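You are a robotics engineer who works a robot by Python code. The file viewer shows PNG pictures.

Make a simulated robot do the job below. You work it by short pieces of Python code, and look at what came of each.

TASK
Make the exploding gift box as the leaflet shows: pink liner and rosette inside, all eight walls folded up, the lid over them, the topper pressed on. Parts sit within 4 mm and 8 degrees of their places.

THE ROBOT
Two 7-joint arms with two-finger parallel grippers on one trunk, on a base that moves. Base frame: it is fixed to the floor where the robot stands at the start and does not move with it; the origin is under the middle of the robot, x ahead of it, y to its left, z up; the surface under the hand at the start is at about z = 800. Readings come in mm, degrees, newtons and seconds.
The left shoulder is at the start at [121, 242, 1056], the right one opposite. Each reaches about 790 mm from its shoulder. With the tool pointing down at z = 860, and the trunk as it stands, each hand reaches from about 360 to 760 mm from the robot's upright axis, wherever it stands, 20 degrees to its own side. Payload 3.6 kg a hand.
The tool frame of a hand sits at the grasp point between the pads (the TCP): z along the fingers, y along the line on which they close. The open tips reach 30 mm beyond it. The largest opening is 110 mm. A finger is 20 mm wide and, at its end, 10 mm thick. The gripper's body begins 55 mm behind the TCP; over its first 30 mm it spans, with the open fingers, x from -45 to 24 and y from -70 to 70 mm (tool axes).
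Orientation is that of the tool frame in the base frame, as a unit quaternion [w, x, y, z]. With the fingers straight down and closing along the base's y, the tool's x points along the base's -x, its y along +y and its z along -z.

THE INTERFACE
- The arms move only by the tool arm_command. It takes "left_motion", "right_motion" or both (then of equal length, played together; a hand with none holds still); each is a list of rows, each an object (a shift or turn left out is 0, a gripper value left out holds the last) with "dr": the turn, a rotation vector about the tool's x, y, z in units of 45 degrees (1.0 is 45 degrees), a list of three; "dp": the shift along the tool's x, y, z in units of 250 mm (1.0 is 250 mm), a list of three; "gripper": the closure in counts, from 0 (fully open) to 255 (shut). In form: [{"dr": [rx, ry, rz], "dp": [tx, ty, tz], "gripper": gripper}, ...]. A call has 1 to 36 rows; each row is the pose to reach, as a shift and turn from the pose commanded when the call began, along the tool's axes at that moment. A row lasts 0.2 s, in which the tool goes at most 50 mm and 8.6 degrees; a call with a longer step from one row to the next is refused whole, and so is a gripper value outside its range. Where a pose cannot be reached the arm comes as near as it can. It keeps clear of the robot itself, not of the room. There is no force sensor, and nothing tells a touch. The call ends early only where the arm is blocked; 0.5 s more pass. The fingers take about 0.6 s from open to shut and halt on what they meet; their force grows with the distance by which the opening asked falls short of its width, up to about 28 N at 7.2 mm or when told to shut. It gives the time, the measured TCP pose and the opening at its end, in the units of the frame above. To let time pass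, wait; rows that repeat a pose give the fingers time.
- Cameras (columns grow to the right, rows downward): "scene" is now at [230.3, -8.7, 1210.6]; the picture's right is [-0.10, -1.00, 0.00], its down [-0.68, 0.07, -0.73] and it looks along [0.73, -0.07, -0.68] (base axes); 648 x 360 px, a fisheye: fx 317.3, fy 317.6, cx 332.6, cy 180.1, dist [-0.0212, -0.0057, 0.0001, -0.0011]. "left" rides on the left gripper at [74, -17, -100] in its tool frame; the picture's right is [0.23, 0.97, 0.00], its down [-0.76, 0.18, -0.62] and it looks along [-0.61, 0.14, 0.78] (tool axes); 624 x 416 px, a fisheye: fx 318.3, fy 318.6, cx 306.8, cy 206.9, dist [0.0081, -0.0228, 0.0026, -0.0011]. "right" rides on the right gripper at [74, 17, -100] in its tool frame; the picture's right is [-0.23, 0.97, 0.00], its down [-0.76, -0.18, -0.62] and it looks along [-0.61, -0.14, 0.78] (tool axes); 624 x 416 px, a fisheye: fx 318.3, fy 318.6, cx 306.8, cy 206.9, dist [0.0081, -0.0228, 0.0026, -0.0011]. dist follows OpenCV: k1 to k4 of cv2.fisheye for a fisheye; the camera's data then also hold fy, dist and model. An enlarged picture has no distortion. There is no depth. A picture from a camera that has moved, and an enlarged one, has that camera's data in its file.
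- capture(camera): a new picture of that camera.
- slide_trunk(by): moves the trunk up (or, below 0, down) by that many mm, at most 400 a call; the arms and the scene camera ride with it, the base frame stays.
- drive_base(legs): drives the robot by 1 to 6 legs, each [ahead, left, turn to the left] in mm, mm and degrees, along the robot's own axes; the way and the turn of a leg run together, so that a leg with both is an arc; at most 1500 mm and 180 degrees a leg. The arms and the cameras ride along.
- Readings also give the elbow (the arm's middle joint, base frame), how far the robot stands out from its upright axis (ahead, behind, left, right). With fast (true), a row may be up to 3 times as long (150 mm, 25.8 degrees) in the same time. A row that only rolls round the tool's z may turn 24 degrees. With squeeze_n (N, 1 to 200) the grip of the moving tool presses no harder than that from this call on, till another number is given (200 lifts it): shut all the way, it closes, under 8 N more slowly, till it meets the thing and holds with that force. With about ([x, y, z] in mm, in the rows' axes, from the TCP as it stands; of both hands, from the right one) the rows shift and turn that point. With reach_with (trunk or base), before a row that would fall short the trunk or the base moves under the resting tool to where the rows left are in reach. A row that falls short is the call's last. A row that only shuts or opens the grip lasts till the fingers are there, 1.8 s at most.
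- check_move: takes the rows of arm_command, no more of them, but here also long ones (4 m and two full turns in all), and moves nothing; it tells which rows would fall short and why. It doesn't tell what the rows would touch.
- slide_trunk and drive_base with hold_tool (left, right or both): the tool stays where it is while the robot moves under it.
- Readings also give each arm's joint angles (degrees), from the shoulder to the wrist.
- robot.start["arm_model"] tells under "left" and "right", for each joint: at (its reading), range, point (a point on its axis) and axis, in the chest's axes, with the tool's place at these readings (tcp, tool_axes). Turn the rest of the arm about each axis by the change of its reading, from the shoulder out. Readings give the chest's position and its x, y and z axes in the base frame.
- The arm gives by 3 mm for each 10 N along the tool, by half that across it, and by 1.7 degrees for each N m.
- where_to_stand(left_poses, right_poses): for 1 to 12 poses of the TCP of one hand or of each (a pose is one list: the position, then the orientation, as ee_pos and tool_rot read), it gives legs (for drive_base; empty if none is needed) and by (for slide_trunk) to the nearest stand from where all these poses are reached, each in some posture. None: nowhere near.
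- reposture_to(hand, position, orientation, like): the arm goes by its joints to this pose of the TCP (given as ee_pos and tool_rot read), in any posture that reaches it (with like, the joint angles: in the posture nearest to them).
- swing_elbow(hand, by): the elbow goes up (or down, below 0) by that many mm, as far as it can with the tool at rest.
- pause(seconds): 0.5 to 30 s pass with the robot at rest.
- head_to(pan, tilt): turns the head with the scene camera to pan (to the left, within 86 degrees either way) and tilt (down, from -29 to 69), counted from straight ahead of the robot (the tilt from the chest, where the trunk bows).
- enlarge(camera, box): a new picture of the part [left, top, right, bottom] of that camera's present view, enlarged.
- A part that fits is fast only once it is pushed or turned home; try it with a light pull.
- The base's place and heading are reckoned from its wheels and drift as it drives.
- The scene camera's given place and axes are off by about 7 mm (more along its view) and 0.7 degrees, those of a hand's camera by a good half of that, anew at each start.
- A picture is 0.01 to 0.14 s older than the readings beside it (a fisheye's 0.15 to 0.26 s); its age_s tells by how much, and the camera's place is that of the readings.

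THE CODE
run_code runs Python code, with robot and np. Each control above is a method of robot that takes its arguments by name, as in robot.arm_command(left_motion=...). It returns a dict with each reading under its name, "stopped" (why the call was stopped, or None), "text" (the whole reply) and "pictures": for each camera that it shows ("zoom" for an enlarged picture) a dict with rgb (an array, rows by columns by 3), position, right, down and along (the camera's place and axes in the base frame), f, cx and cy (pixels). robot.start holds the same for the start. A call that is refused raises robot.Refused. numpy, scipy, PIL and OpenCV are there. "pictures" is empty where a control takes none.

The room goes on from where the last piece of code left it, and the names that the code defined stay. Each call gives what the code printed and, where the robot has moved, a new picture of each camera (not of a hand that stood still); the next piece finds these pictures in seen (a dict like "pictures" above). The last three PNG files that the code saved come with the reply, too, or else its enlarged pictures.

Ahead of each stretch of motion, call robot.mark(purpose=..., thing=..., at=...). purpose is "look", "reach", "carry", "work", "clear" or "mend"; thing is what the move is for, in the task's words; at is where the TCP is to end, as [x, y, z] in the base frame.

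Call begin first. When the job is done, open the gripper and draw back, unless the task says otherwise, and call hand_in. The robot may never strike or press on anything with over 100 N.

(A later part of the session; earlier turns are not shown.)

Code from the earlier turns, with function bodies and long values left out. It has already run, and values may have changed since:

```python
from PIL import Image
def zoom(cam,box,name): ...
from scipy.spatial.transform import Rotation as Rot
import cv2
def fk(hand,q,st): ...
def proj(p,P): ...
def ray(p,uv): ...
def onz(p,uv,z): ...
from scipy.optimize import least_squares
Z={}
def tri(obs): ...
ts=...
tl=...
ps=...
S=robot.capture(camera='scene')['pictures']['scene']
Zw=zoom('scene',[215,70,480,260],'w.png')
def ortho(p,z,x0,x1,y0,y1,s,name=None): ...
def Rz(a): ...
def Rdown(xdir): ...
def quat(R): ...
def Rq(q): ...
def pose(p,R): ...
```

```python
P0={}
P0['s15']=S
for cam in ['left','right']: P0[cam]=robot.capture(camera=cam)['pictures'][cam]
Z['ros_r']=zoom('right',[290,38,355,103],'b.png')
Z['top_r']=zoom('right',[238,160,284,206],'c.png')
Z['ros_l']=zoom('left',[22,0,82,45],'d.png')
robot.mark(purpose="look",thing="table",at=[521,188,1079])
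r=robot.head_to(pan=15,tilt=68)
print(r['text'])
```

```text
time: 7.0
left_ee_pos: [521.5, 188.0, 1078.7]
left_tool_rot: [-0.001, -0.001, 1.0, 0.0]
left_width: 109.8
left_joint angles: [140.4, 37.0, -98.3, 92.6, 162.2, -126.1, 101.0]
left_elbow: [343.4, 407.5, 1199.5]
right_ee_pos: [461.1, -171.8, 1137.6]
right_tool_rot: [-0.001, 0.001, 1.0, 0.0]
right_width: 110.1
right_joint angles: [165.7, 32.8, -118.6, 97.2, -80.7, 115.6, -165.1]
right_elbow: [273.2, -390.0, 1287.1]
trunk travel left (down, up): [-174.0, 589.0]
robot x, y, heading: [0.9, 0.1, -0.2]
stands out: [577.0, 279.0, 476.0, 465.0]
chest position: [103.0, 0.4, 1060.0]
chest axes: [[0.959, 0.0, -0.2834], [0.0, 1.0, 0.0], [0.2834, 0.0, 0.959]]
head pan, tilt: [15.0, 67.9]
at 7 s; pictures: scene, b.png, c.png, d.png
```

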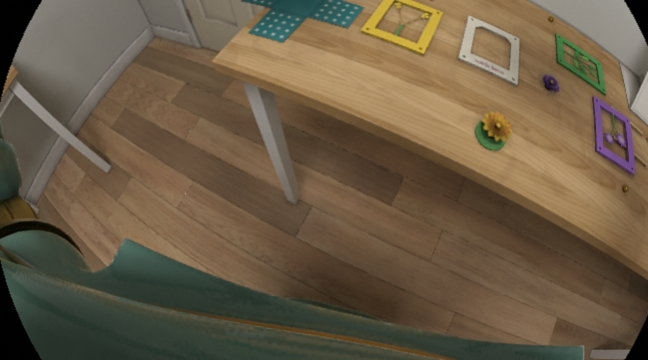

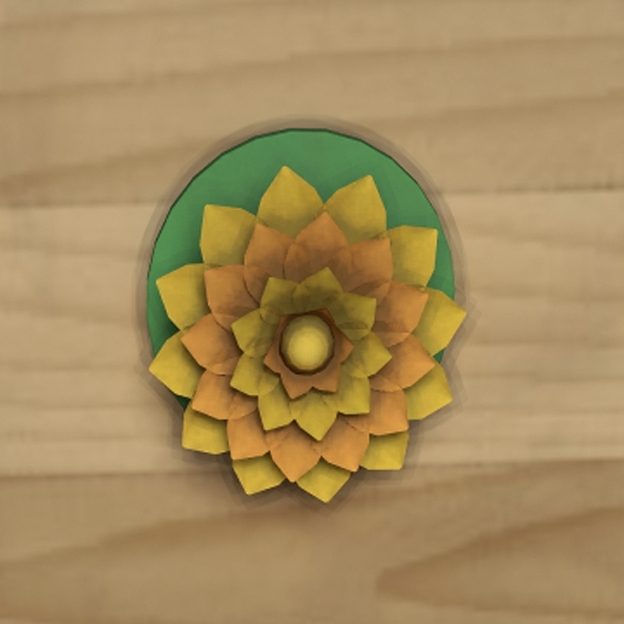

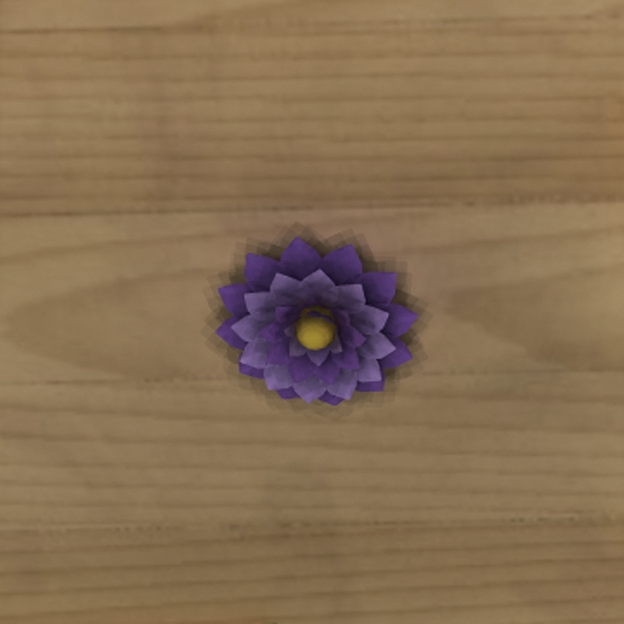

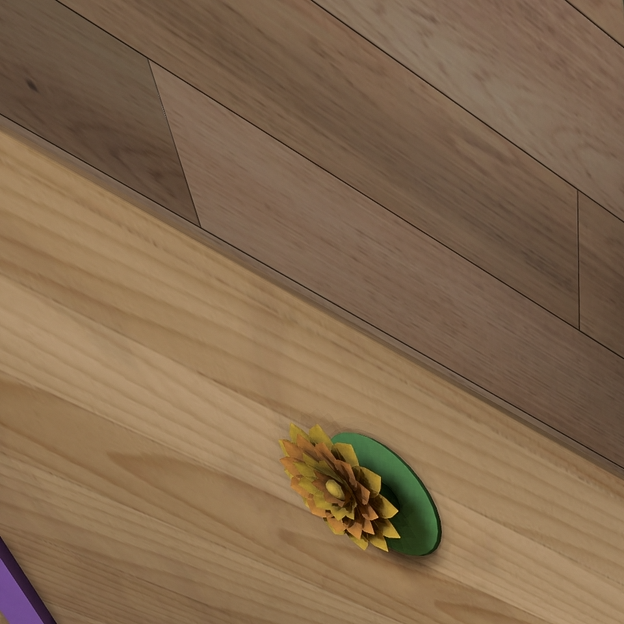

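```python
S=seen['scene']; P0['s68']=S; print(S['position'])
for uv in [(127,240),(200,272),(330,302),(450,335),(583,347)]: print(uv,onz(S,uv,0),onz(S,uv,300),onz(S,uv,800),onz(S,uv,1100))
print('leg',onz(S,(293,202),0),onz(S,(262,92),740))
p=zoom('scene',[270,270,400,340],'a.png')
print(tri([(Z['ros_s'],(344,268)),(Z['ros_r'],(308,344)),(Z['ros_l'],(334,489))]))
print(tri([(Z['top_s'],(324,311)),(Z['top_r'],(315,333))]))
print([onz(Z['ros_r'],uv,801) for uv in [(147,290),(300,129),(455,280)]])
print([onz(Z['ros_r'],uv,828) for uv in [(150,370),(285,166),(466,315),(327,502)]])
print([onz(Z['top_r'],uv,812) for uv in [(217,331),(298,236),(418,318),(335,405)]])
r=robot.check_move(right_motion=[{'dp':[0,0,0.5]}]); print(r)
```

```text
[ 199.8   15.5 1176.8]
(127, 240) [150.2 942.    0. ] [162.9 705.8 300. ] [183.9 312.2 800. ] [ 196.6   76.  1100. ]
(200, 272) [151.9 539.9   0. ] [164.1 406.2 300. ] [184.5 183.4 800. ] [ 196.7   49.7 1100. ]
(330, 302) [197.4  24.9   0. ] [198.   22.5 300. ] [199.   18.5 800. ] [ 199.6   16.1 1100. ]
(450, 335) [ 166.1 -452.4    0. ] [ 174.7 -333.1  300. ] [ 189.  -134.3  800. ] [ 197.6  -15.  1100. ]
(583, 347) [  152.5 -1205.9     0. ] [ 164.5 -894.5  300. ] [ 184.6 -375.6  800. ] [ 196.7  -64.2 1100. ]
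leg [530.9 265.3   0. ] [500.3 225.1 740. ]
(array([ 485.5, -157.4,  837.1]), array([6.2, 5.6, 4.3]))
(array([ 661.3, -299.6,  801.2]), array([2.8, 2.8]))
[array([ 485.5, -184. ,  801. ]), array([ 467. , -153.2,  801. ]), array([ 496. , -131.6,  801. ])]
[array([ 491.5, -184.7,  828. ]), array([ 466.6, -156.6,  828. ]), array([ 495. , -132.1,  828. ]), array([ 519.4, -160.1,  828. ])]
[array([ 651.5, -315.5,  812. ]), array([ 632.1, -290.1,  812. ]), array([ 658.4, -271.1,  812. ]), array([ 676.9, -296.3,  812. ])]
{'stopped': None, 'text': 'every row is in reach', 'every row is in reach': '', 'pictures': {}}
at 7 s; pictures: scene, a.png
```

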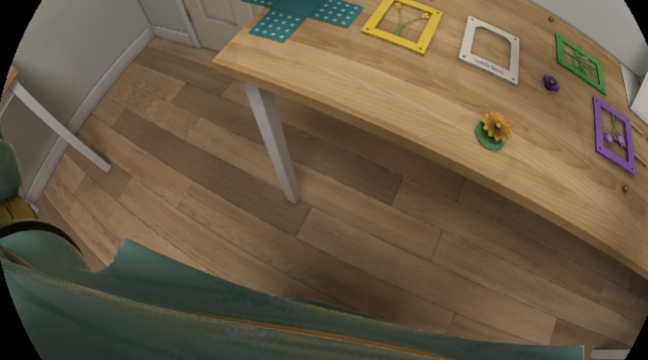

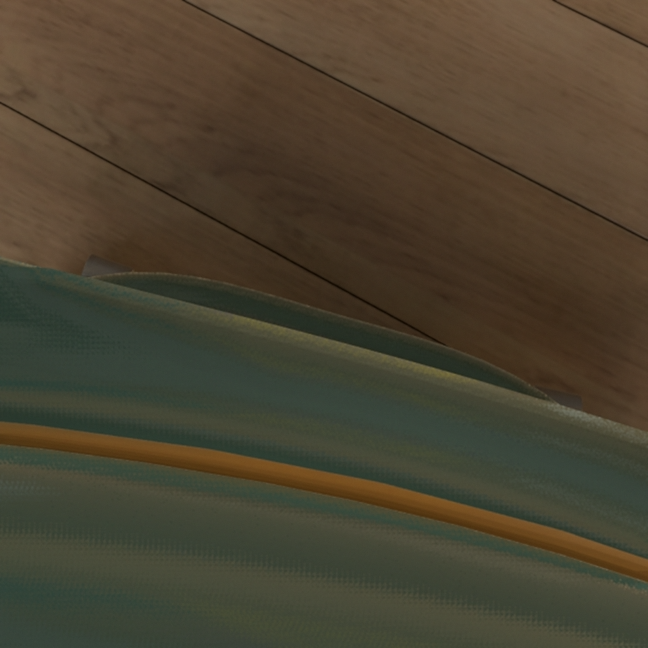

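```python
ST=robot.head_to.__self__ if hasattr(robot.head_to,'__self__') else None
state=None
CMD={'left':(np.array([521.5,188.0,1078.7]),Rq([-0.001,-0.001,1,0])),'right':(np.array([461.1,-171.8,1137.6]),Rq([-0.001,0.001,1,0]))}
def rows_from(hand,poses,grip=None):
    p0,R0=CMD[hand]; out=[]
    for i,ps_ in enumerate(poses):
        p,R=ps_[0],ps_[1]
        row={'dp':(R0.T@(np.array(p)-p0)/250).tolist(),'dr':(np.degrees(Rot.from_matrix(R0.T@R).as_rotvec())/45).tolist()}
        if len(ps_)>2 and ps_[2] is not None: row['gripper']=float(ps_[2])
        out.append(row)
    return out
EZ=np.array([0,0,1.])
def nvec(a): return np.array([np.cos(np.radians(a)),np.sin(np.radians(a)),0])
def wallpose(C,nd,rE,zE,gam,camout=True):
    n=nvec(nd); g=np.radians(gam)
    z=-(np.sin(g)*n+np.cos(g)*EZ); x=np.cos(g)*n-np.sin(g)*EZ
    e=np.array([-10,0,30.])
    if not camout: x=-x; e=np.array([10,0,30.])
    R=np.c_[x,np.cross(z,x),z]
    return np.array(C)+n*rE+EZ*zE-R@e,R
def foldtest(C,nd,a,L,camout,gmax=38):
    P=[wallpose(C,nd,a+L,100,0,camout),wallpose(C,nd,a+L,0,0,camout)]
    for th in [20,45,70,90,105,118]:
        rho=L-np.interp(th,[0,45,75],[1,2,15]); gam=np.interp(th,[0,10,45,90],[0,0,15,gmax])
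        P.append(wallpose(C,nd,a+rho*np.cos(np.radians(th)),rho*np.sin(np.radians(th)),gam,camout))
    return P
def chk(Lp=None,Rp=None):
    kw={}
    if Lp: kw['left_motion']=rows_from('left',Lp)
    if Rp: kw['right_motion']=rows_from('right',Rp)
    try: return robot.check_move(**kw)['text']
    except robot.Refused as e: return 'REFUSED '+str(e)
for D,psi in [(470,0),(470,-30),(470,-45)]:
    C=[D,0,798]
    for nl in [psi+90,psi+180]:
        for cl,cr in [(True,True),(True,False),(False,True)]:
            print(D,psi,nl,cl,cr,'|',chk(foldtest(C,nl,40,80,cl),foldtest(C,nl+180,40,80,cr))[:600].replace('\n',' / '))
```

```text
470 0 90 True True | right hand would fall short: row 1, 2, 3, 4, 5, 6, 7, 8 (row 1: joint 7 at its end (1 is at the shoulder); short by 174.0 mm and 75.0 degrees; another posture of the arm reaches the last pose; with reach_with the robot looks for a place from which the rows are in reach)
470 0 90 True False | every row is in reach
470 0 90 False True | right hand would fall short: row 1, 2, 3, 4, 5, 6, 7, 8 (row 1: joint 7 at its end (1 is at the shoulder); short by 174.0 mm and 75.0 degrees; another posture of the arm reaches the last pose; with reach_with the robot looks for a place from which the rows are in reach)
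470 0 180 True True | left hand would fall short: row 2, 3, 4, 5, 6 (row 2: the arm would meet the robot's body; short by 26.0 mm and 0.0 degrees; another posture of the arm reaches the last pose; with reach_with the robot looks for a place from which the rows are in reach)
470 0 180 True False | left hand would fall short: row 3, 4, 5, 6 (row 3: the arm would meet the robot's body; short by 19.0 mm and 3.0 degrees; another posture of the arm reaches the last pose; with reach_with the robot looks for a place from which the rows are in reach) / right hand would fall short: row 5, 6, 7 (row 5: joint 7 at its end (1 is at the shoulder); short by 10.0 mm and 4.0 degrees; another posture of the arm reaches the last pose; with reach_with the robot looks for a place from which the rows are in reach)
470 0 180 False True | left hand would fall short: row 1, 2, 3, 4, 5, 6, 7, 8 (row 1: joint 1, 5, 7 at its end (1 is at the shoulder); short by 143.0 mm and 85.0 degrees; another posture of the arm reaches the last pose; with reach_with the robot looks for a place from which the rows are in reach)
470 -30 60 True True | right hand would fall short: row 1, 2 (row 1: joint 7 at its end (1 is at the shoulder); short by 73.0 mm and 20.0 degrees; another posture of the arm reaches the last pose; with reach_with the robot looks for a place from which the rows are in reach)
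470 -30 60 True False | every row is in reach
470 -30 60 False True | right hand would fall short: row 1, 2 (row 1: joint 7 at its end (1 is at the shoulder); short by 52.0 mm and 16.0 degrees; another posture of the arm reaches the last pose; with reach_with the robot looks for a place from which the rows are in reach)
470 -30 150 True True | right hand would fall short: row 1, 2, 3, 4, 5, 6, 7, 8 (row 1: joint 7 at its end (1 is at the shoulder); short by 246.0 mm and 139.0 degrees; another posture of the arm reaches the last pose; with reach_with the robot looks for a place from which the rows are in reach)
470 -30 150 True False | every row is in reach
470 -30 150 False True | left hand would fall short: row 1, 2, 3, 4, 5, 6, 7, 8 (row 1: joint 1, 7 at its end (1 is at the shoulder); short by 93.0 mm and 55.0 degrees; another posture of the arm reaches the last pose; with reach_with the robot looks for a place from which the rows are in reach) / right hand would fall short: row 1, 2, 3, 4, 5, 6, 7, 8 (row 1: joint 7 at its end (1 is at the shoulder); short by 246.0 mm and 139.0 degrees; another posture of the arm reaches the last pose; with reach_with the robot looks for a place from which the rows are in reach)
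470 -45 45 True True | every row is in reach
470 -45 45 True False | every row is in reach
470 -45 45 False True | every row is in reach
470 -45 135 True True | right hand would fall short: row 1, 2, 3, 4, 5, 6, 7, 8 (row 1: joint 7 at its end (1 is at the shoulder); short by 220.0 mm and 123.0 degrees; another posture of the arm reaches the last pose; with reach_with the robot looks for a place from which the rows are in reach)
470 -45 135 True False | every row is in reach
470 -45 135 False True | left hand would fall short: row 1, 2, 3, 4, 5, 6, 7, 8 (row 1: joint 1, 7 at its end (1 is at the shoulder); short by 64.0 mm and 38.0 degrees; another posture of the arm reaches the last pose; with reach_with the robot looks for a place from which the rows are in reach) / right hand would fall short: row 1, 2, 3, 4, 5, 6, 7, 8 (row 1: joint 7 at its end (1 is at the shoulder); short by 220.0 mm and 123.0 degrees; another posture of the arm reaches the last pose; with reach_with the robot looks for a place from which the rows are in reach)
at 7 s; pictures: scene
```

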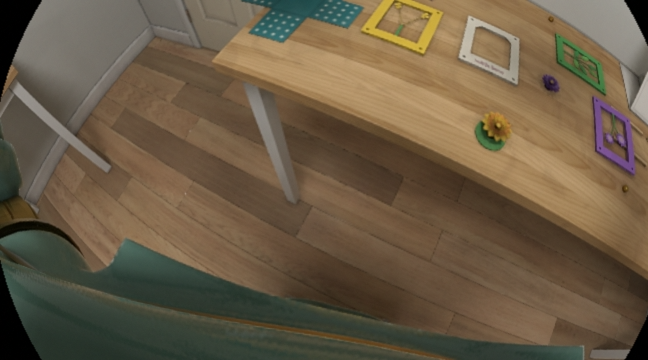

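```python
print('overlap test',chk([wallpose([470,0,798],90,-10,60,0,True)],[wallpose([470,0,798],-90,-10,60,0,False)]))
import re
def short(t):
    if 'every row' in t: return 'ok'
    return ';'.join(x[0]+':'+re.sub(r'; another.*|; with reach.*| \(1 is at the shoulder\)| hand would fall short','',x)[4:] for x in t.split('\n'))[:170]
for psi in [0,-15,-25]:
  for D,y in [(470,0),(500,0),(520,0),(500,-60),(530,-60),(530,-120),(490,60)]:
    C=[D,y,798]; out=[]
    for nl in [psi+90,psi+180]:
        out.append(short(chk(foldtest(C,nl,40,80,True),foldtest(C,nl+180,40,80,False))))
    print(psi,D,y,out)
```

```text
overlap test left hand would fall short: row 1 (row 1: the arm would meet the other arm; short by 81.0 mm and 27.0 degrees; another posture of the arm reaches the last pose; with reach_with the robot looks for a place from which the rows are in reach)
right hand would fall short: row 1 (row 1: the arm would meet the other arm; short by 59.0 mm and 17.0 degrees; another posture of the arm reaches the last pose; with reach_with the robot looks for a place from which the rows are in reach)
0 470 0 ['ok', "l:: row 3, 4, 5, 6 (row 3: the arm would meet the robot's body; short by 19.0 mm and 3.0 degrees;r:t: row 5, 6, 7 (row 5: joint 7 at its end; short by 10.0 mm and 4.0 deg"]
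0 500 0 ['ok', 'r:t: row 4, 5, 6, 7, 8 (row 4: joint 7 at its end; short by 9.0 mm and 4.0 degrees']
0 520 0 ['ok', 'r:t: row 4, 5, 6, 7, 8 (row 4: joint 7 at its end; short by 25.0 mm and 9.0 degrees']
0 500 -60 ['ok', 'r:t: row 4, 5, 6, 7, 8 (row 4: joint 7 at its end; short by 5.0 mm and 2.0 degrees']
0 530 -60 ['ok', 'r:t: row 4, 5, 6, 7, 8 (row 4: joint 7 at its end; short by 26.0 mm and 9.0 degrees']
0 530 -120 ['ok', 'r:t: row 4, 5, 6, 7, 8 (row 4: joint 7 at its end; short by 27.0 mm and 10.0 degrees; the last pose is in reach with the trunk moved by -50.0 mm']
0 490 60 ['ok', 'r:t: row 4, 5, 6, 7, 8 (row 4: joint 7 at its end; short by 15.0 mm and 6.0 degrees']
-15 470 0 ['ok', 'ok']
-15 500 0 ['ok', 'ok']
-15 520 0 ['ok', 'r:t: row 5, 6, 7 (row 5: joint 7 at its end; short by 12.0 mm and 6.0 degrees']
-15 500 -60 ['ok', 'ok']
-15 530 -60 ['ok', 'r:t: row 5, 6, 7 (row 5: joint 7 at its end; short by 14.0 mm and 7.0 degrees']
-15 530 -120 ['ok', 'r:t: row 5, 6, 7, 8 (row 5: joint 7 at its end; short by 20.0 mm and 10.0 degrees']
-15 490 60 ['ok', 'l:: row 6 (row 6: joint 4 at its end; short by 8.0 mm and 7.0 degrees;r:t: row 6 (row 6: joint 7 at its end; short by 4.0 mm and 3.0 degrees']
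-25 470 0 ['ok', 'ok']
-25 500 0 ['ok', 'ok']
-25 520 0 ['ok', 'ok']
-25 500 -60 ['ok', 'ok']
-25 530 -60 ['ok', 'ok']
-25 530 -120 ['ok', 'r:t: row 6 (row 6: joint 7 at its end; short by 4.0 mm and 2.0 degrees']
-25 490 60 ['ok', 'l:: row 5, 6 (row 5: joint 4 at its end; short by 4.0 mm and 3.0 degrees']
at 7 s; pictures: scene
```

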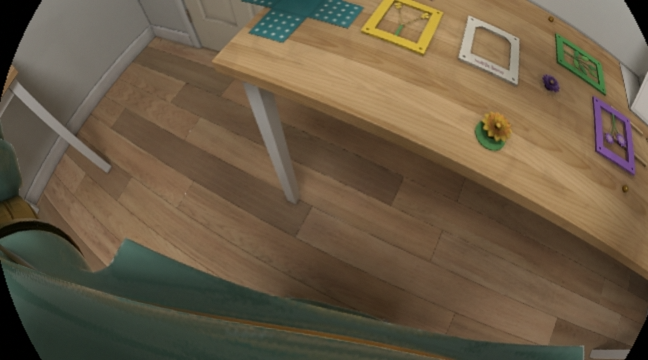

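```python
def emu(P,stand):
    X,Y,H=stand; Rr=Rz(-H-0.2)
    return [(Rr@(np.array(p[0],float)-[X,Y,0])+[0.9,0.1,0],Rr@p[1]) for p in P]
for stand in [(211,240,4),(215,215,7),(205,255,3)]:
    seq=[([836,55,960],Rdown(145)),([836,55,828],Rdown(145)),([836,55,900],Rdown(145)),([662,225,900],Rdown(168)),([662,225,828],Rdown(168)),([662,225,920],Rdown(168)),
     ([490,-158,920],Rdown(120)),([490,-158,840],Rdown(120)),([490,-158,920],Rdown(120)),([709,215,900],Rdown(78)),([709,215,840],Rdown(78)),([709,215,900],Rdown(78))]
    C=[709,215,798]
    f1=foldtest(C,-102,34,66,False); f2=foldtest(C,-12,40,80,False)
    seq2=[([918,-103,920],Rdown(168)),([918,-103,835],Rdown(168)),([918,-103,950],Rdown(168)),([709,215,950],Rdown(168)),([709,215,890],Rdown(168)),([709,215,960],Rdown(168)),([654,-294,950],Rdown(140)),([654,-294,830],Rdown(140))]
    print(stand,chk(None,emu(seq+f1+f2+seq2,stand)))
    print('   ',chk(emu(foldtest(C,78,34,66,True)+foldtest(C,168,34,66,True)+foldtest(C,168,40,80,True)+foldtest(C,78,40,80,True),stand),emu(foldtest(C,-102,34,66,False)+foldtest(C,-12,34,66,False)+foldtest(C,-12,40,80,False)+foldtest(C,-102,40,80,False),stand)))
print(onz(P0['s15'],(105,292),0),onz(P0['s15'],(25,165),798),onz(P0['s15'],(157,162),0))
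```

```text
(211, 240, 4) REFUSED row 35 goes too far
    every row is in reach
(215, 215, 7) REFUSED row 35 goes too far
    every row is in reach
(205, 255, 3) REFUSED row 35 goes too far
    right hand would fall short: row 22 (row 22: joint 7 at its end (1 is at the shoulder); short by 4.0 mm and 2.0 degrees; another posture of the arm reaches the last pose; with reach_with the robot looks for a place from which the rows are in reach)
[ 430.8 1247.8    0. ] [ 473.9 1169.1  798. ] [1389.2 1591.6    0. ]
at 7 s; pictures: scene
```

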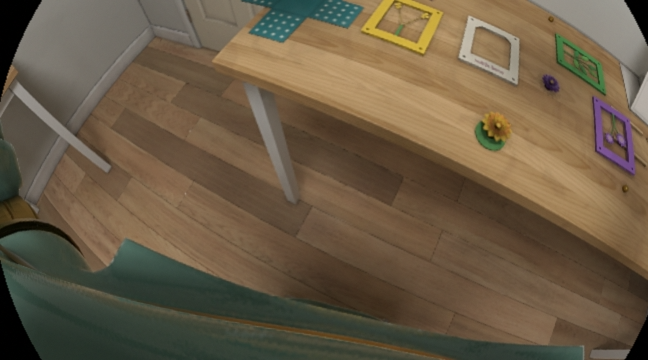

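```python
for stand in [(211,240,4),(215,230,7),(220,235,8)]:
    print(stand,chk(None,emu(seq+f1,stand)))
    print('   ',chk(None,emu(f2+seq2,stand)))
    print('   ',chk(emu(foldtest(C,78,34,66,True)+foldtest(C,168,34,66,True)+foldtest(C,168,40,80,True)+foldtest(C,78,40,80,True),stand),emu(foldtest(C,-102,34,66,False)+foldtest(C,-12,34,66,False)+foldtest(C,-12,40,80,False)+foldtest(C,-102,40,80,False),stand)))
```

```text
(211, 240, 4) right hand would fall short: row 7, 8, 9, 10 (row 7: joint 4 at its end (1 is at the shoulder); short by 224.0 mm and 25.0 degrees; another posture of the arm reaches the last pose; with reach_with the robot looks for a place from which the rows are in reach)
    right hand would fall short: row 9, 10, 11, 12 (row 9: joint 7 at its end (1 is at the shoulder); short by 186.0 mm and 20.0 degrees; another posture of the arm reaches the last pose; with reach_with the robot looks for a place from which the rows are in reach)
    every row is in reach
(215, 230, 7) right hand would fall short: row 7, 8, 9, 10 (row 7: joint 4 at its end (1 is at the shoulder); short by 246.0 mm and 28.0 degrees; another posture of the arm reaches the last pose; with reach_with the robot looks for a place from which the rows are in reach)
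    right hand would fall short: row 9, 10, 11, 12 (row 9: joint 7 at its end (1 is at the shoulder); short by 131.0 mm and 14.0 degrees; another posture of the arm reaches the last pose; with reach_with the robot looks for a place from which the rows are in reach)
    every row is in reach
(220, 235, 8) right hand would fall short: row 7, 8, 9, 10 (row 7: joint 4 at its end (1 is at the shoulder); short by 267.0 mm and 31.0 degrees; another posture of the arm reaches the last pose; with reach_with the robot looks for a place from which the rows are in reach)
    right hand would fall short: row 9, 10, 11, 12 (row 9: joint 7 at its end (1 is at the shoulder); short by 118.0 mm and 13.0 degrees; another posture of the arm reaches the last pose; with reach_with the robot looks for a place from which the rows are in reach)
    every row is in reach
at 7 s; pictures: scene
```

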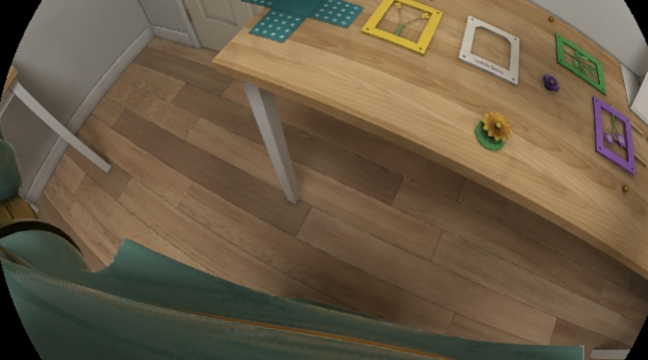

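```python
for stand in [(211,240,4),(200,250,4),(205,260,4)]:
  for xr in [120,78]:
    seq=[([836,55,960],Rdown(145)),([836,55,828],Rdown(145)),([836,55,900],Rdown(145)),([662,225,900],Rdown(168)),([662,225,828],Rdown(168)),([662,225,920],Rdown(168)),([640,-50,920],Rdown(130)),
     ([490,-158,900],Rdown(xr)),([490,-158,840],Rdown(xr)),([490,-158,900],Rdown(xr)),([640,-50,900],Rdown(78)),([709,215,900],Rdown(78)),([709,215,840],Rdown(78)),([709,215,900],Rdown(78))]
    print(stand,xr,chk(None,emu(seq+f1,stand)))
  seq2=[([800,0,950],Rdown(78)),([918,-103,920],Rdown(78)),([918,-103,835],Rdown(78)),([918,-103,950],Rdown(78)),([709,215,950],Rdown(78)),([709,215,890],Rdown(78)),([709,215,960],Rdown(78)),([654,-294,950],Rdown(78)),([654,-294,830],Rdown(78))]
  print('   ',chk(None,emu(f2+seq2,stand)))
```

```text
(211, 240, 4) 120 right hand would fall short: row 8, 9, 10, 11 (row 8: joint 4 at its end (1 is at the shoulder); short by 79.0 mm and 5.0 degrees; another posture of the arm reaches the last pose; with reach_with the robot looks for a place from which the rows are in reach)
(211, 240, 4) 78 right hand would fall short: row 8, 9, 10, 11 (row 8: joint 4 at its end (1 is at the shoulder); short by 77.0 mm and 22.0 degrees; another posture of the arm reaches the last pose; with reach_with the robot looks for a place from which the rows are in reach)
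    every row is in reach
(200, 250, 4) 120 right hand would fall short: row 8, 9, 10 (row 8: joint 4 at its end (1 is at the shoulder); short by 33.0 mm and 2.0 degrees; another posture of the arm reaches the last pose; with reach_with the robot looks for a place from which the rows are in reach)
(200, 250, 4) 78 right hand would fall short: row 8, 9, 10 (row 8: joint 4 at its end (1 is at the shoulder); short by 35.0 mm and 9.0 degrees; another posture of the arm reaches the last pose; with reach_with the robot looks for a place from which the rows are in reach)
    right hand would fall short: row 6 (row 6: joint 7 at its end (1 is at the shoulder); short by 5.0 mm and 2.0 degrees; another posture of the arm reaches the last pose; with reach_with the robot looks for a place from which the rows are in reach)
(205, 260, 4) 120 right hand would fall short: row 9, 10 (row 9: joint 4 at its end (1 is at the shoulder); short by 59.0 mm and 0.0 degrees; another posture of the arm reaches the last pose; with reach_with the robot looks for a place from which the rows are in reach)
(205, 260, 4) 78 right hand would fall short: row 9, 10 (row 9: joint 4 at its end (1 is at the shoulder); short by 62.0 mm and 0.0 degrees; another posture of the arm reaches the last pose; with reach_with the robot looks for a place from which the rows are in reach)
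    every row is in reach
at 7 s; pictures: scene
```

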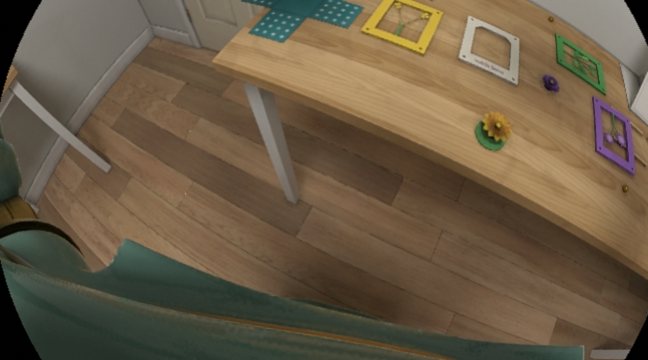

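```python
def Rlean(xdir,g):
    # tool x towards xdir, body leaning away from xdir by g degrees
    return wallpose([0,0,0],xdir+180,0,0,g,False)[1]
for stand in [(211,240,4),(205,245,4)]:
  for xr,g in [(130,12),(130,18),(110,18)]:
    seq=[([836,55,960],Rdown(145)),([836,55,828],Rdown(145)),([836,55,900],Rdown(145)),([662,225,900],Rdown(168)),([662,225,828],Rdown(168)),([662,225,920],Rdown(168)),([640,-50,920],Rlean(xr,g)),
     ([490,-158,900],Rlean(xr,g)),([490,-158,840],Rlean(xr,g)),([490,-158,900],Rlean(xr,g)),([640,-50,900],Rlean(100,g)),([709,215,900],Rlean(78,g)),([709,215,840],Rlean(78,g)),([709,215,900],Rlean(78,g))]
    print(stand,xr,g,chk(None,emu(seq+f1,stand)))
```

```text
(211, 240, 4) 130 12 every row is in reach
(211, 240, 4) 130 18 every row is in reach
(211, 240, 4) 110 18 every row is in reach
(205, 245, 4) 130 12 every row is in reach
(205, 245, 4) 130 18 every row is in reach
(205, 245, 4) 110 18 every row is in reach
at 7 s; pictures: scene
```

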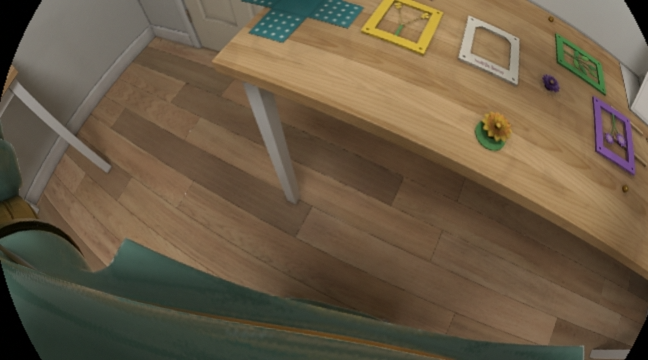

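```python
def leg_to(cur,tgt):
    d=(Rz(-cur[2])@np.array([tgt[0]-cur[0],tgt[1]-cur[1],0]))[:2]; th=np.radians(tgt[2]-cur[2])
    V=np.eye(2) if abs(th)<1e-6 else np.array([[np.sin(th),-(1-np.cos(th))],[1-np.cos(th),np.sin(th)]])/th
    a=np.linalg.solve(V,d); return [float(a[0]),float(a[1]),float(np.degrees(th))]
robot.mark(purpose="reach",thing="pink liner",at=[684,107,1138])
r=robot.drive_base(legs=[leg_to((0.9,0.1,-0.2),(210,238,5))])
print(r['text'])
r=robot.head_to(pan=-15,tilt=42)
print(r['text'])
```

```text
time: 11.0
left_ee_pos: [712.5, 471.0, 1077.7]
left_tool_rot: [-0.001, -0.042, 0.999, 0.0]
left_width: 109.8
left_joint angles: [140.4, 37.0, -98.3, 92.6, 162.2, -126.1, 101.0]
left_elbow: [518.5, 674.1, 1198.9]
right_ee_pos: [682.3, 106.2, 1137.4]
right_tool_rot: [-0.001, -0.042, 0.999, 0.0]
right_width: 110.1
right_joint angles: [165.7, 32.8, -118.6, 97.2, -80.7, 115.6, -165.1]
right_elbow: [514.3, -128.6, 1285.9]
trunk travel left (down, up): [-174.0, 589.0]
robot x, y, heading: [210.5, 241.3, 4.7]
stands out: [577.0, 307.0, 476.0, 465.0]
chest position: [311.0, 247.4, 1059.7]
chest axes: [[0.9556, 0.0799, -0.2837], [-0.0834, 0.9965, -0.0001], [0.2827, 0.0237, 0.9589]]
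head pan, tilt: [15.0, 67.9]
time: 12.3
left_ee_pos: [712.1, 470.7, 1077.9]
left_tool_rot: [-0.001, -0.042, 0.999, 0.0]
left_width: 109.8
left_joint angles: [140.4, 37.0, -98.3, 92.6, 162.2, -126.1, 101.0]
left_elbow: [516.3, 672.3, 1201.7]
right_ee_pos: [681.9, 105.9, 1137.6]
right_tool_rot: [-0.001, -0.042, 0.999, 0.0]
right_width: 110.1
right_joint angles: [165.7, 32.8, -118.6, 97.2, -80.7, 115.6, -165.1]
right_elbow: [513.7, -125.6, 1281.9]
trunk travel left (down, up): [-174.0, 589.0]
robot x, y, heading: [210.4, 241.2, 4.7]
stands out: [577.0, 307.0, 476.0, 465.0]
chest position: [310.6, 247.1, 1059.8]
chest axes: [[0.9557, 0.0799, -0.2834], [-0.0834, 0.9965, 0.0], [0.2824, 0.0236, 0.959]]
head pan, tilt: [-15.0, 41.9]
at 12 s; pictures: scene, right, left
```

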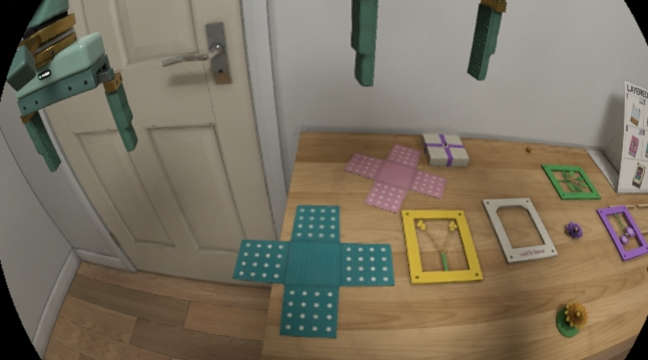

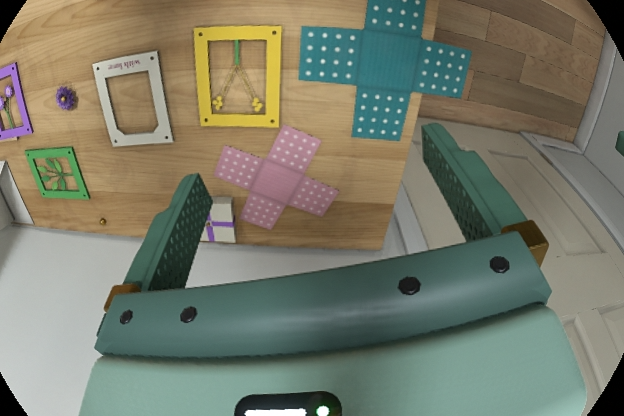

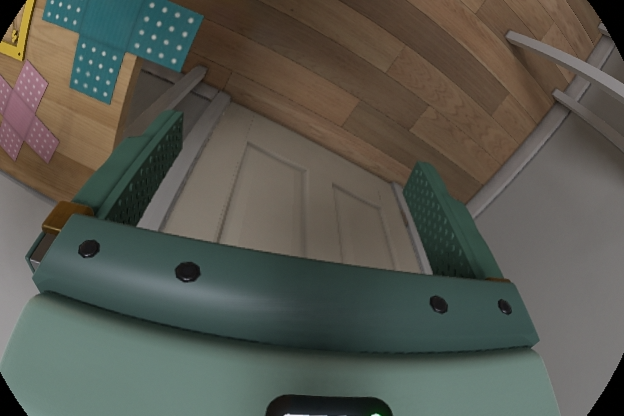

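```python
from scipy import ndimage as ndi
from scipy.spatial import cKDTree
CMD={h:(np.array(r[h+'_ee_pos']),Rq(r[h+'_tool_rot'])) for h in ['left','right']}
OFF={'scene':np.zeros(6),'left':np.zeros(6),'right':np.zeros(6)}
def cor(p,cam,off=None):
    o=OFF[cam] if off is None else off
    B=np.c_[p['right'],p['down'],p['along']]; U,_,Vt=np.linalg.svd(B); B=U@Vt
    B2=B@Rot.from_rotvec(np.radians(o[3:])).as_matrix()
    q=dict(p); q['position']=np.array(p['position'])+B@o[:3]; q['right'],q['down'],q['along']=B2.T
    return q
def zoomat(cam,pts,name=None,pad=6,full=None):
    full=full or robot.capture(camera=cam)['pictures'][cam]
    uv=proj(cor(full,cam),pts); H,W=full['rgb'].shape[:2]
    b=[max(0,uv[:,0].min()-pad),max(0,uv[:,1].min()-pad),min(W,uv[:,0].max()+pad),min(H,uv[:,1].max()+pad)]
    p=robot.enlarge(camera=cam,box=[int(round(x)) for x in b])['pictures']['zoom']
    if name: Image.fromarray(p['rgb']).save(name)
    return p
def netpts(c,psi,a,L,z):
    P=[]
    for k in range(4):
        n=nvec(psi+90*k);t=nvec(psi+90*k+90)
        for s in (-1,1): P.append(np.array([c[0],c[1],z])+n*(a+L)+t*a*s)
    return np.array(P)
def finddots(p,cam,c,z,R=140,s=4,kind='teal'):
    q=cor(p,cam); im=ortho(q,z,c[0]-R,c[0]+R,c[1]-R,c[1]+R,s).astype(float)
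    g=im[...,0] if kind=='teal' else im[...,1]
    sg=2.0*s
    dog=ndi.gaussian_filter(g,sg*0.7)-ndi.gaussian_filter(g,sg*1.6)
    mx=(dog==ndi.maximum_filter(dog,int(7*s)))&(dog>5)
    out=[]
    for i,j in zip(*np.nonzero(mx)):
        w=int(4.6*s)
        if i<w or j<w or i+w>=g.shape[0] or j+w>=g.shape[1]: continue
        pt=g[i-w:i+w+1,j-w:j+w+1]; yy,xx=np.mgrid[-w:w+1,-w:w+1]; rr=np.hypot(yy,xx)
        ring=(rr>w*0.85)&(rr<=w); bg=np.median(pt[ring]); top=pt[rr<s].mean()
        if top-bg<15 or np.std(pt[ring])>0.18*(top-bg): continue
        col=np.median(im[i-w:i+w+1,j-w:j+w+1][ring],axis=0)
        if kind=='teal' and not col[1]>col[0]*1.3: continue
        if kind=='pink' and not (col[2]>col[1]*0.98 and col[0]>col[1]*1.1): continue
        wt=np.clip(pt-bg-0.25*(top-bg),0,0.5*(top-bg))*(rr<=w)
        out.append([c[0]+R-(i+(wt*yy).sum()/wt.sum())/s,c[1]+R-(j+(wt*xx).sum()/wt.sum())/s,z])
    out=np.array(out).reshape(-1,3)
    return out,(proj(q,out) if len(out) else out[:,:2])
ct,cp=(712,215),(882,28)
V={}
for cam in ['scene','right','left']:
    V[cam,'teal']=zoomat(cam,netpts(ct,-12,40,80,798))
    V[cam,'pink']=zoomat(cam,netpts(cp,-35,34,66,798))
import matplotlib
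```

```text
Traceback (most recent call last):
  File "code22", line 50, in <module>
    import matplotlib
ModuleNotFoundError: No module named 'matplotlib'
at 12 s; pictures: 151_zoom.png, 153_zoom.png, 155_zoom.png
```

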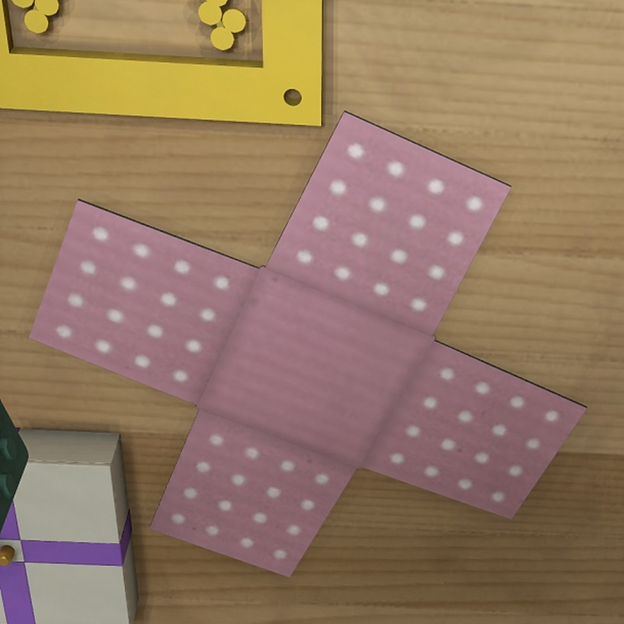

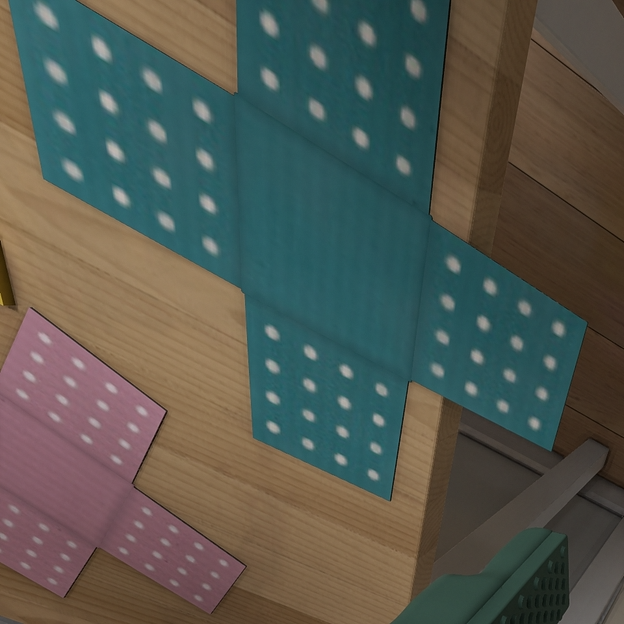

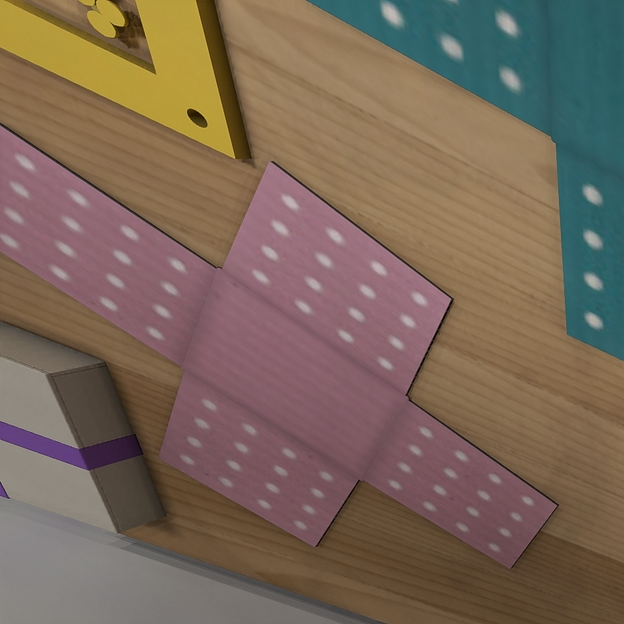

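```python
ims=[]
for kind,c in [('teal',ct),('pink',cp)]:
    row=[]
    for cam in ['scene','right','left']:
        X,uv=finddots(V[cam,kind],cam,c,798,kind=kind)
        im=ortho(cor(V[cam,kind],cam),798,c[0]-140,c[0]+140,c[1]-140,c[1]+140,1.5).copy()
        for x in X: cv2.circle(im,(int((c[1]+140-x[1])*1.5),int((c[0]+140-x[0])*1.5)),5,(255,0,0),1)
        row.append(im); print(kind,cam,len(X),X.mean(0) if len(X) else '')
        if cam=='scene':
            psi=-12 if kind=='teal' else -35
            Y=(X-X.mean(0))@Rz(psi); print(Y[(Y[:,0]>30)&(abs(Y[:,1])<36)][:,:2].round(1).tolist())
    ims.append(np.hstack(row))
Image.fromarray(np.vstack(ims)).save('a.png')
```

```text
teal scene 64 [707.9 215.7 798. ]
[[109.5, 27.5], [109.6, 9.0], [109.5, -9.0], [109.6, -27.6], [91.3, 27.5], [91.3, 9.1], [91.3, -9.0], [91.3, -27.6], [73.0, 27.5], [72.9, 9.1], [72.9, -9.0], [72.9, -27.7], [54.5, 27.5], [54.5, 9.1], [54.5, -9.0], [54.5, -27.7]]
teal right 64 [712.5 215.5 798. ]
teal left 58 [719.8 204.7 798. ]
pink scene 64 [885.1  23.2 798. ]
[[90.4, 22.8], [90.5, 7.8], [75.4, 22.8], [90.5, -7.4], [75.5, 7.8], [60.3, 22.8], [90.6, -22.3], [75.5, -7.3], [60.4, 7.8], [45.2, 22.7], [75.6, -22.4], [60.5, -7.4], [45.2, 7.7], [60.4, -22.4], [45.3, -7.4], [45.5, -22.4]]
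pink right 64 [893.1  22.8 798. ]
pink left 62 [893.2   8.7 798. ]
at 12 s; pictures: a.png
```

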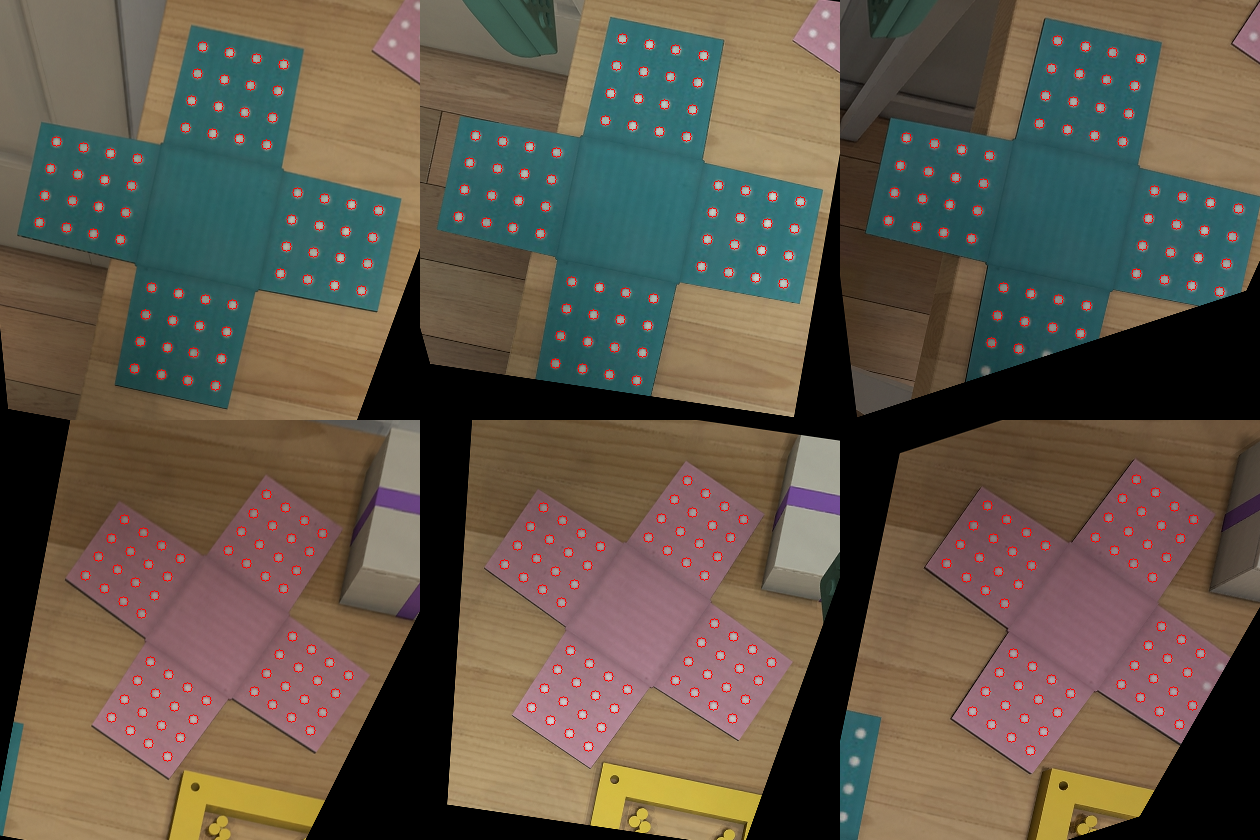

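```python
Z['fr1']=zoom('right',[160,160,230,230],'a.png')
Z['fr2']=zoom('right',[395,110,465,180],'b.png')
for k in ['fr1','fr2']:
    p0,R0=CMD['right']
    print(proj(Z[k],[p0+R0@np.array([sx*10,sy*55,30]) for sy in (-1,1) for sx in (1,-1)]))
for k in ['fl1','fl2']:
    p0,R0=np.array([521.5,188.0,1078.7]),Rq([-0.001,-0.001,1,0])
    print(proj(Z[k],[p0+R0@np.array([sx*10,sy*54.9,30]) for sy in (-1,1) for sx in (1,-1)]))
```

```text
[[ 324.5  123. ]
 [ 453.9  363.5]
 [2083.1 -248.9]
 [2080.9   48.2]]
[[-1470.9   522. ]
 [-1345.6   754.8]
 [  231.    162.1]
 [  228.8   449.7]]
[[ 540.1  278.1]
 [ 539.9  545.7]
 [2113.4  613.3]
 [1995.9  830.4]]
[[-1481.7  -185.2]
 [-1481.9   110.9]
 [  259.4   185.8]
 [  129.4   426.1]]
at 12 s; pictures: a.png, b.png
```

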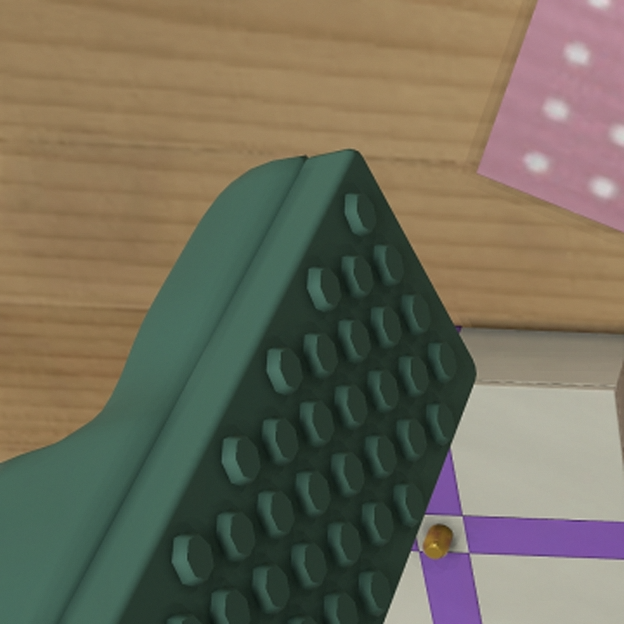

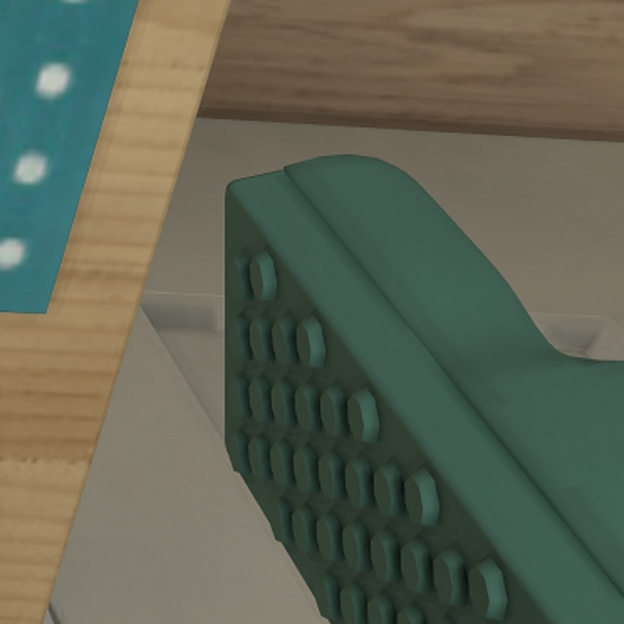

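```python
DOT={'teal':np.array([54.5,18.33,18.33]),'pink':np.array([45.3,15.1,15.1])}
def dotmodel(kind,par=None):
    r0,dr,dl=DOT[kind] if par is None else par
    return np.array([nvec(90*k)*(r0+dr*i)+nvec(90*k+90)*dl*(j-1.5) for k in range(4) for i in range(4) for j in range(4)])
def place(M,pz): return M@Rz(pz[2]).T+np.array([pz[0],pz[1],pz[3]])
def assoc(X,kind,pz):
    best=None; M=dotmodel(kind)
    W=place(M,pz)[:,:2]; T=cKDTree(W)
    for dx in range(-16,17,2):
        for dy in range(-16,17,2):
            d,_=T.query(X[:,:2]+[dx,dy]); sc=np.minimum(d,5).sum()+0.02*np.hypot(dx,dy)
            if best is None or sc<best[0]: best=(sc,dx,dy)
    Y=X[:,:2]+best[1:]
    for _ in range(4):
        d,i=T.query(Y); ok=d<5
        A=np.c_[X[:,:2],np.ones(len(X))]
        if ok.sum()>=8:
            Mx=np.linalg.lstsq(A[ok],W[i[ok]],rcond=None)[0]; Y=A@Mx
    d,i=T.query(Y); ok=d<1.5
    return i,ok
NET={'teal0':[712,215,-12,798],'pink0':[882,28,-35,798],'teal1':[711,215,-12,798],'pink1':[889,21,-35,798]}
OBS=[]
def addobs(p,cam,net,grp):
    kind=net[:4]; pz=NET[net]
    X,uv=finddots(p,cam,pz[:2],pz[3],kind=kind)
    if len(X)<4: print('few',net,cam); return
    i,ok=assoc(X,kind,pz); OBS.append(dict(p=p,cam=cam,net=net,i=i[ok],uv=uv[ok],grp=grp)); print(net,cam,len(X),ok.sum())
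for cam in ['scene','right','left']:
    for kind in ['teal','pink']: addobs(V[cam,kind],cam,kind+'1',cam+'A')
addobs(Z['teal_s'],'scene','teal0','s0');addobs(Z['pink_s'],'scene','pink0','s0');addobs(Z['teal_l'],'left','teal0','l0')
TCAM={'left':np.array([74,-17,-100.]),'right':np.array([74,17,-100.])}
def toolcam(p,pos,R):
    q=dict(p); q['position']=R.T@(np.array(p['position'])-pos)
    for k in ['right','down','along']: q[k]=R.T@np.array(p[k])
    return q
pl=(np.array([521.5,188.0,1078.7]),Rq([-0.001,-0.001,1,0]))
PAD=[]
for k,h,sy,w,uvs in [('fl1','left',-1,109.8,[(441,205),(447,480)]),('fl2','left',1,109.8,[(236,134),(106,376)]),('fr1','right',-1,110.1,[(355,147),(478,373)]),('fr2','right',1,110.1,[(226,182),(225,452)])]:
    q=toolcam(Z[k],*(pl if h=='left' else CMD['right'])); print(q['position'],q['along']*100)
    for sx,uv in zip((1,-1),uvs): PAD.append((q,h,sx,sy,w,np.array(uv,float)))
ZT=[798.0,None]  # top of a card on the table, sigma if touched
LIFT={}
def BA(verbose=True):
    global PADP
    nets=sorted({o['net'] for o in OBS}); grps=sorted({o['grp'] for o in OBS}); cams=['scene','left','right']
    x0=np.r_[np.concatenate([OFF[c] for c in cams]),DOT['teal'],DOT['pink'],ZT[0],[9.7,0.3,30],np.concatenate([NET[n][:3] for n in nets]),np.zeros(6*len(grps))]
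    def res(x,split=False):
        off={c:x[6*i:6*i+6] for i,c in enumerate(cams)}; dm={'teal':dotmodel('teal',x[18:21]),'pink':dotmodel('pink',x[21:24])}; z=x[24]; pp=x[25:28]
        npz={n:np.r_[x[28+3*i:31+3*i],z+LIFT.get(n,0)] for i,n in enumerate(nets)}; g=x[28+3*len(nets):].reshape(-1,6)
        R=[]; 
        for o in OBS:
            q=cor(o['p'],o['cam'],off[o['cam']]+g[grps.index(o['grp'])]); W=place(dm[o['net'][:4]][o['i']],npz[o['net']])
            R.append(((proj(q,W)-o['uv'])/q['f']*np.linalg.norm(W-q['position'],axis=1)[:,None]).ravel()/0.12)
        pr=[(proj(cor(q,h,off[h]),[[sx*pp[0],sy*(w/2+pp[1]),pp[2]]])[0]-uv)/q['f']*160/0.2 for q,h,sx,sy,w,uv in PAD]
        if split: return R,pr
        R+=pr
        R+=[off['scene']/[5,5,7,.5,.5,.5],off['left']/[3,3,4,.3,.3,.3],off['right']/[3,3,4,.3,.3,.3],(pp-[9.7,0.3,30])/[.5,.5,.4],(g/[.25,.25,.25,.06,.06,.06]).ravel()]
        if ZT[1]: R.append([(z-ZT[2])/ZT[1]])
        return np.concatenate(R)
    s=least_squares(res,x0,loss='soft_l1',f_scale=2.0); x=s.x
    sd=np.sqrt(np.diag(np.linalg.inv(s.jac.T@s.jac)))
    for i,c in enumerate(cams): OFF[c]=x[6*i:6*i+6]
    DOT['teal']=x[18:21];DOT['pink']=x[21:24];ZT[0]=x[24];PADP=x[25:28]
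    for i,n in enumerate(nets): NET[n]=np.r_[x[28+3*i:31+3*i],x[24]+LIFT.get(n,0)]
    if verbose:
        for i,c in enumerate(cams): print(c,OFF[c].round(2).tolist(),sd[6*i:6*i+6].round(2).tolist())
        print('dots',x[18:24].round(2).tolist(),'z',x[24].round(2),sd[24].round(2),'pad',PADP.round(2).tolist())
        for i,n in enumerate(nets): print(n,NET[n].round(2).tolist(),sd[28+3*i:31+3*i].round(2).tolist())
        R,pr=res(x,True); print('rms',[round(float(np.sqrt(np.mean(a**2))*0.12),2) for a in R],'pad',(np.array(pr).ravel()*0.2).round(2).tolist())
        print('g',abs(x[28+3*len(nets):].reshape(-1,6)).max(0).round(2).tolist())
BA()
```

```text
teal1 scene 64 64
pink1 scene 64 64
teal1 right 64 64
pink1 right 64 64
teal1 left 58 58
pink1 left 62 62
teal0 scene 64 64
pink0 scene 64 64
teal0 left 64 64
[  73.7  -18.  -100.1] [-60.7  14.1  78.2]
[  73.7  -18.  -100.1] [-60.7  14.1  78.2]
[ 74.2  16.8 -98.7] [-60.5 -14.3  78.3]
[ 74.2  16.8 -98.7] [-60.5 -14.3  78.3]
scene [-1.53, -4.1, -3.89, 0.22, 0.06, 0.06] [0.43, 0.65, 1.1, 0.05, 0.07, 0.06]
left [2.23, 2.94, 4.98, -0.06, 0.53, 0.08] [0.18, 0.34, 1.21, 0.04, 0.06, 0.06]
right [-0.87, -0.88, -4.28, -0.2, -0.05, 0.51] [0.23, 0.34, 1.23, 0.06, 0.07, 0.06]
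dots [55.2, 18.59, 18.54, 46.09, 15.33, 15.27] z 800.0 1.49 pad [9.7, 0.57, 30.04]
pink0 [893.38, 28.54, -34.53, 800.0] [1.13, 0.67, 0.08]
pink1 [891.95, 21.96, -34.84, 800.0] [0.93, 0.5, 0.06]
teal0 [713.03, 222.66, -11.72, 800.0] [0.9, 0.5, 0.07]
teal1 [712.23, 216.81, -12.04, 800.0] [0.69, 0.25, 0.06]
rms [0.08, 0.07, 0.09, 0.07, 0.14, 0.13, 0.07, 0.06, 0.07] pad [0.0, 0.08, 0.05, 0.16, -0.07, -0.17, -0.01, -0.04, -0.03, 0.1, -0.07, 0.0, -0.01, -0.02, 0.07, -0.07]
g [0.16, 0.07, 0.71, 0.06, 0.05, 0.06]
at 12 s; pictures: none, as the robot has not moved
```

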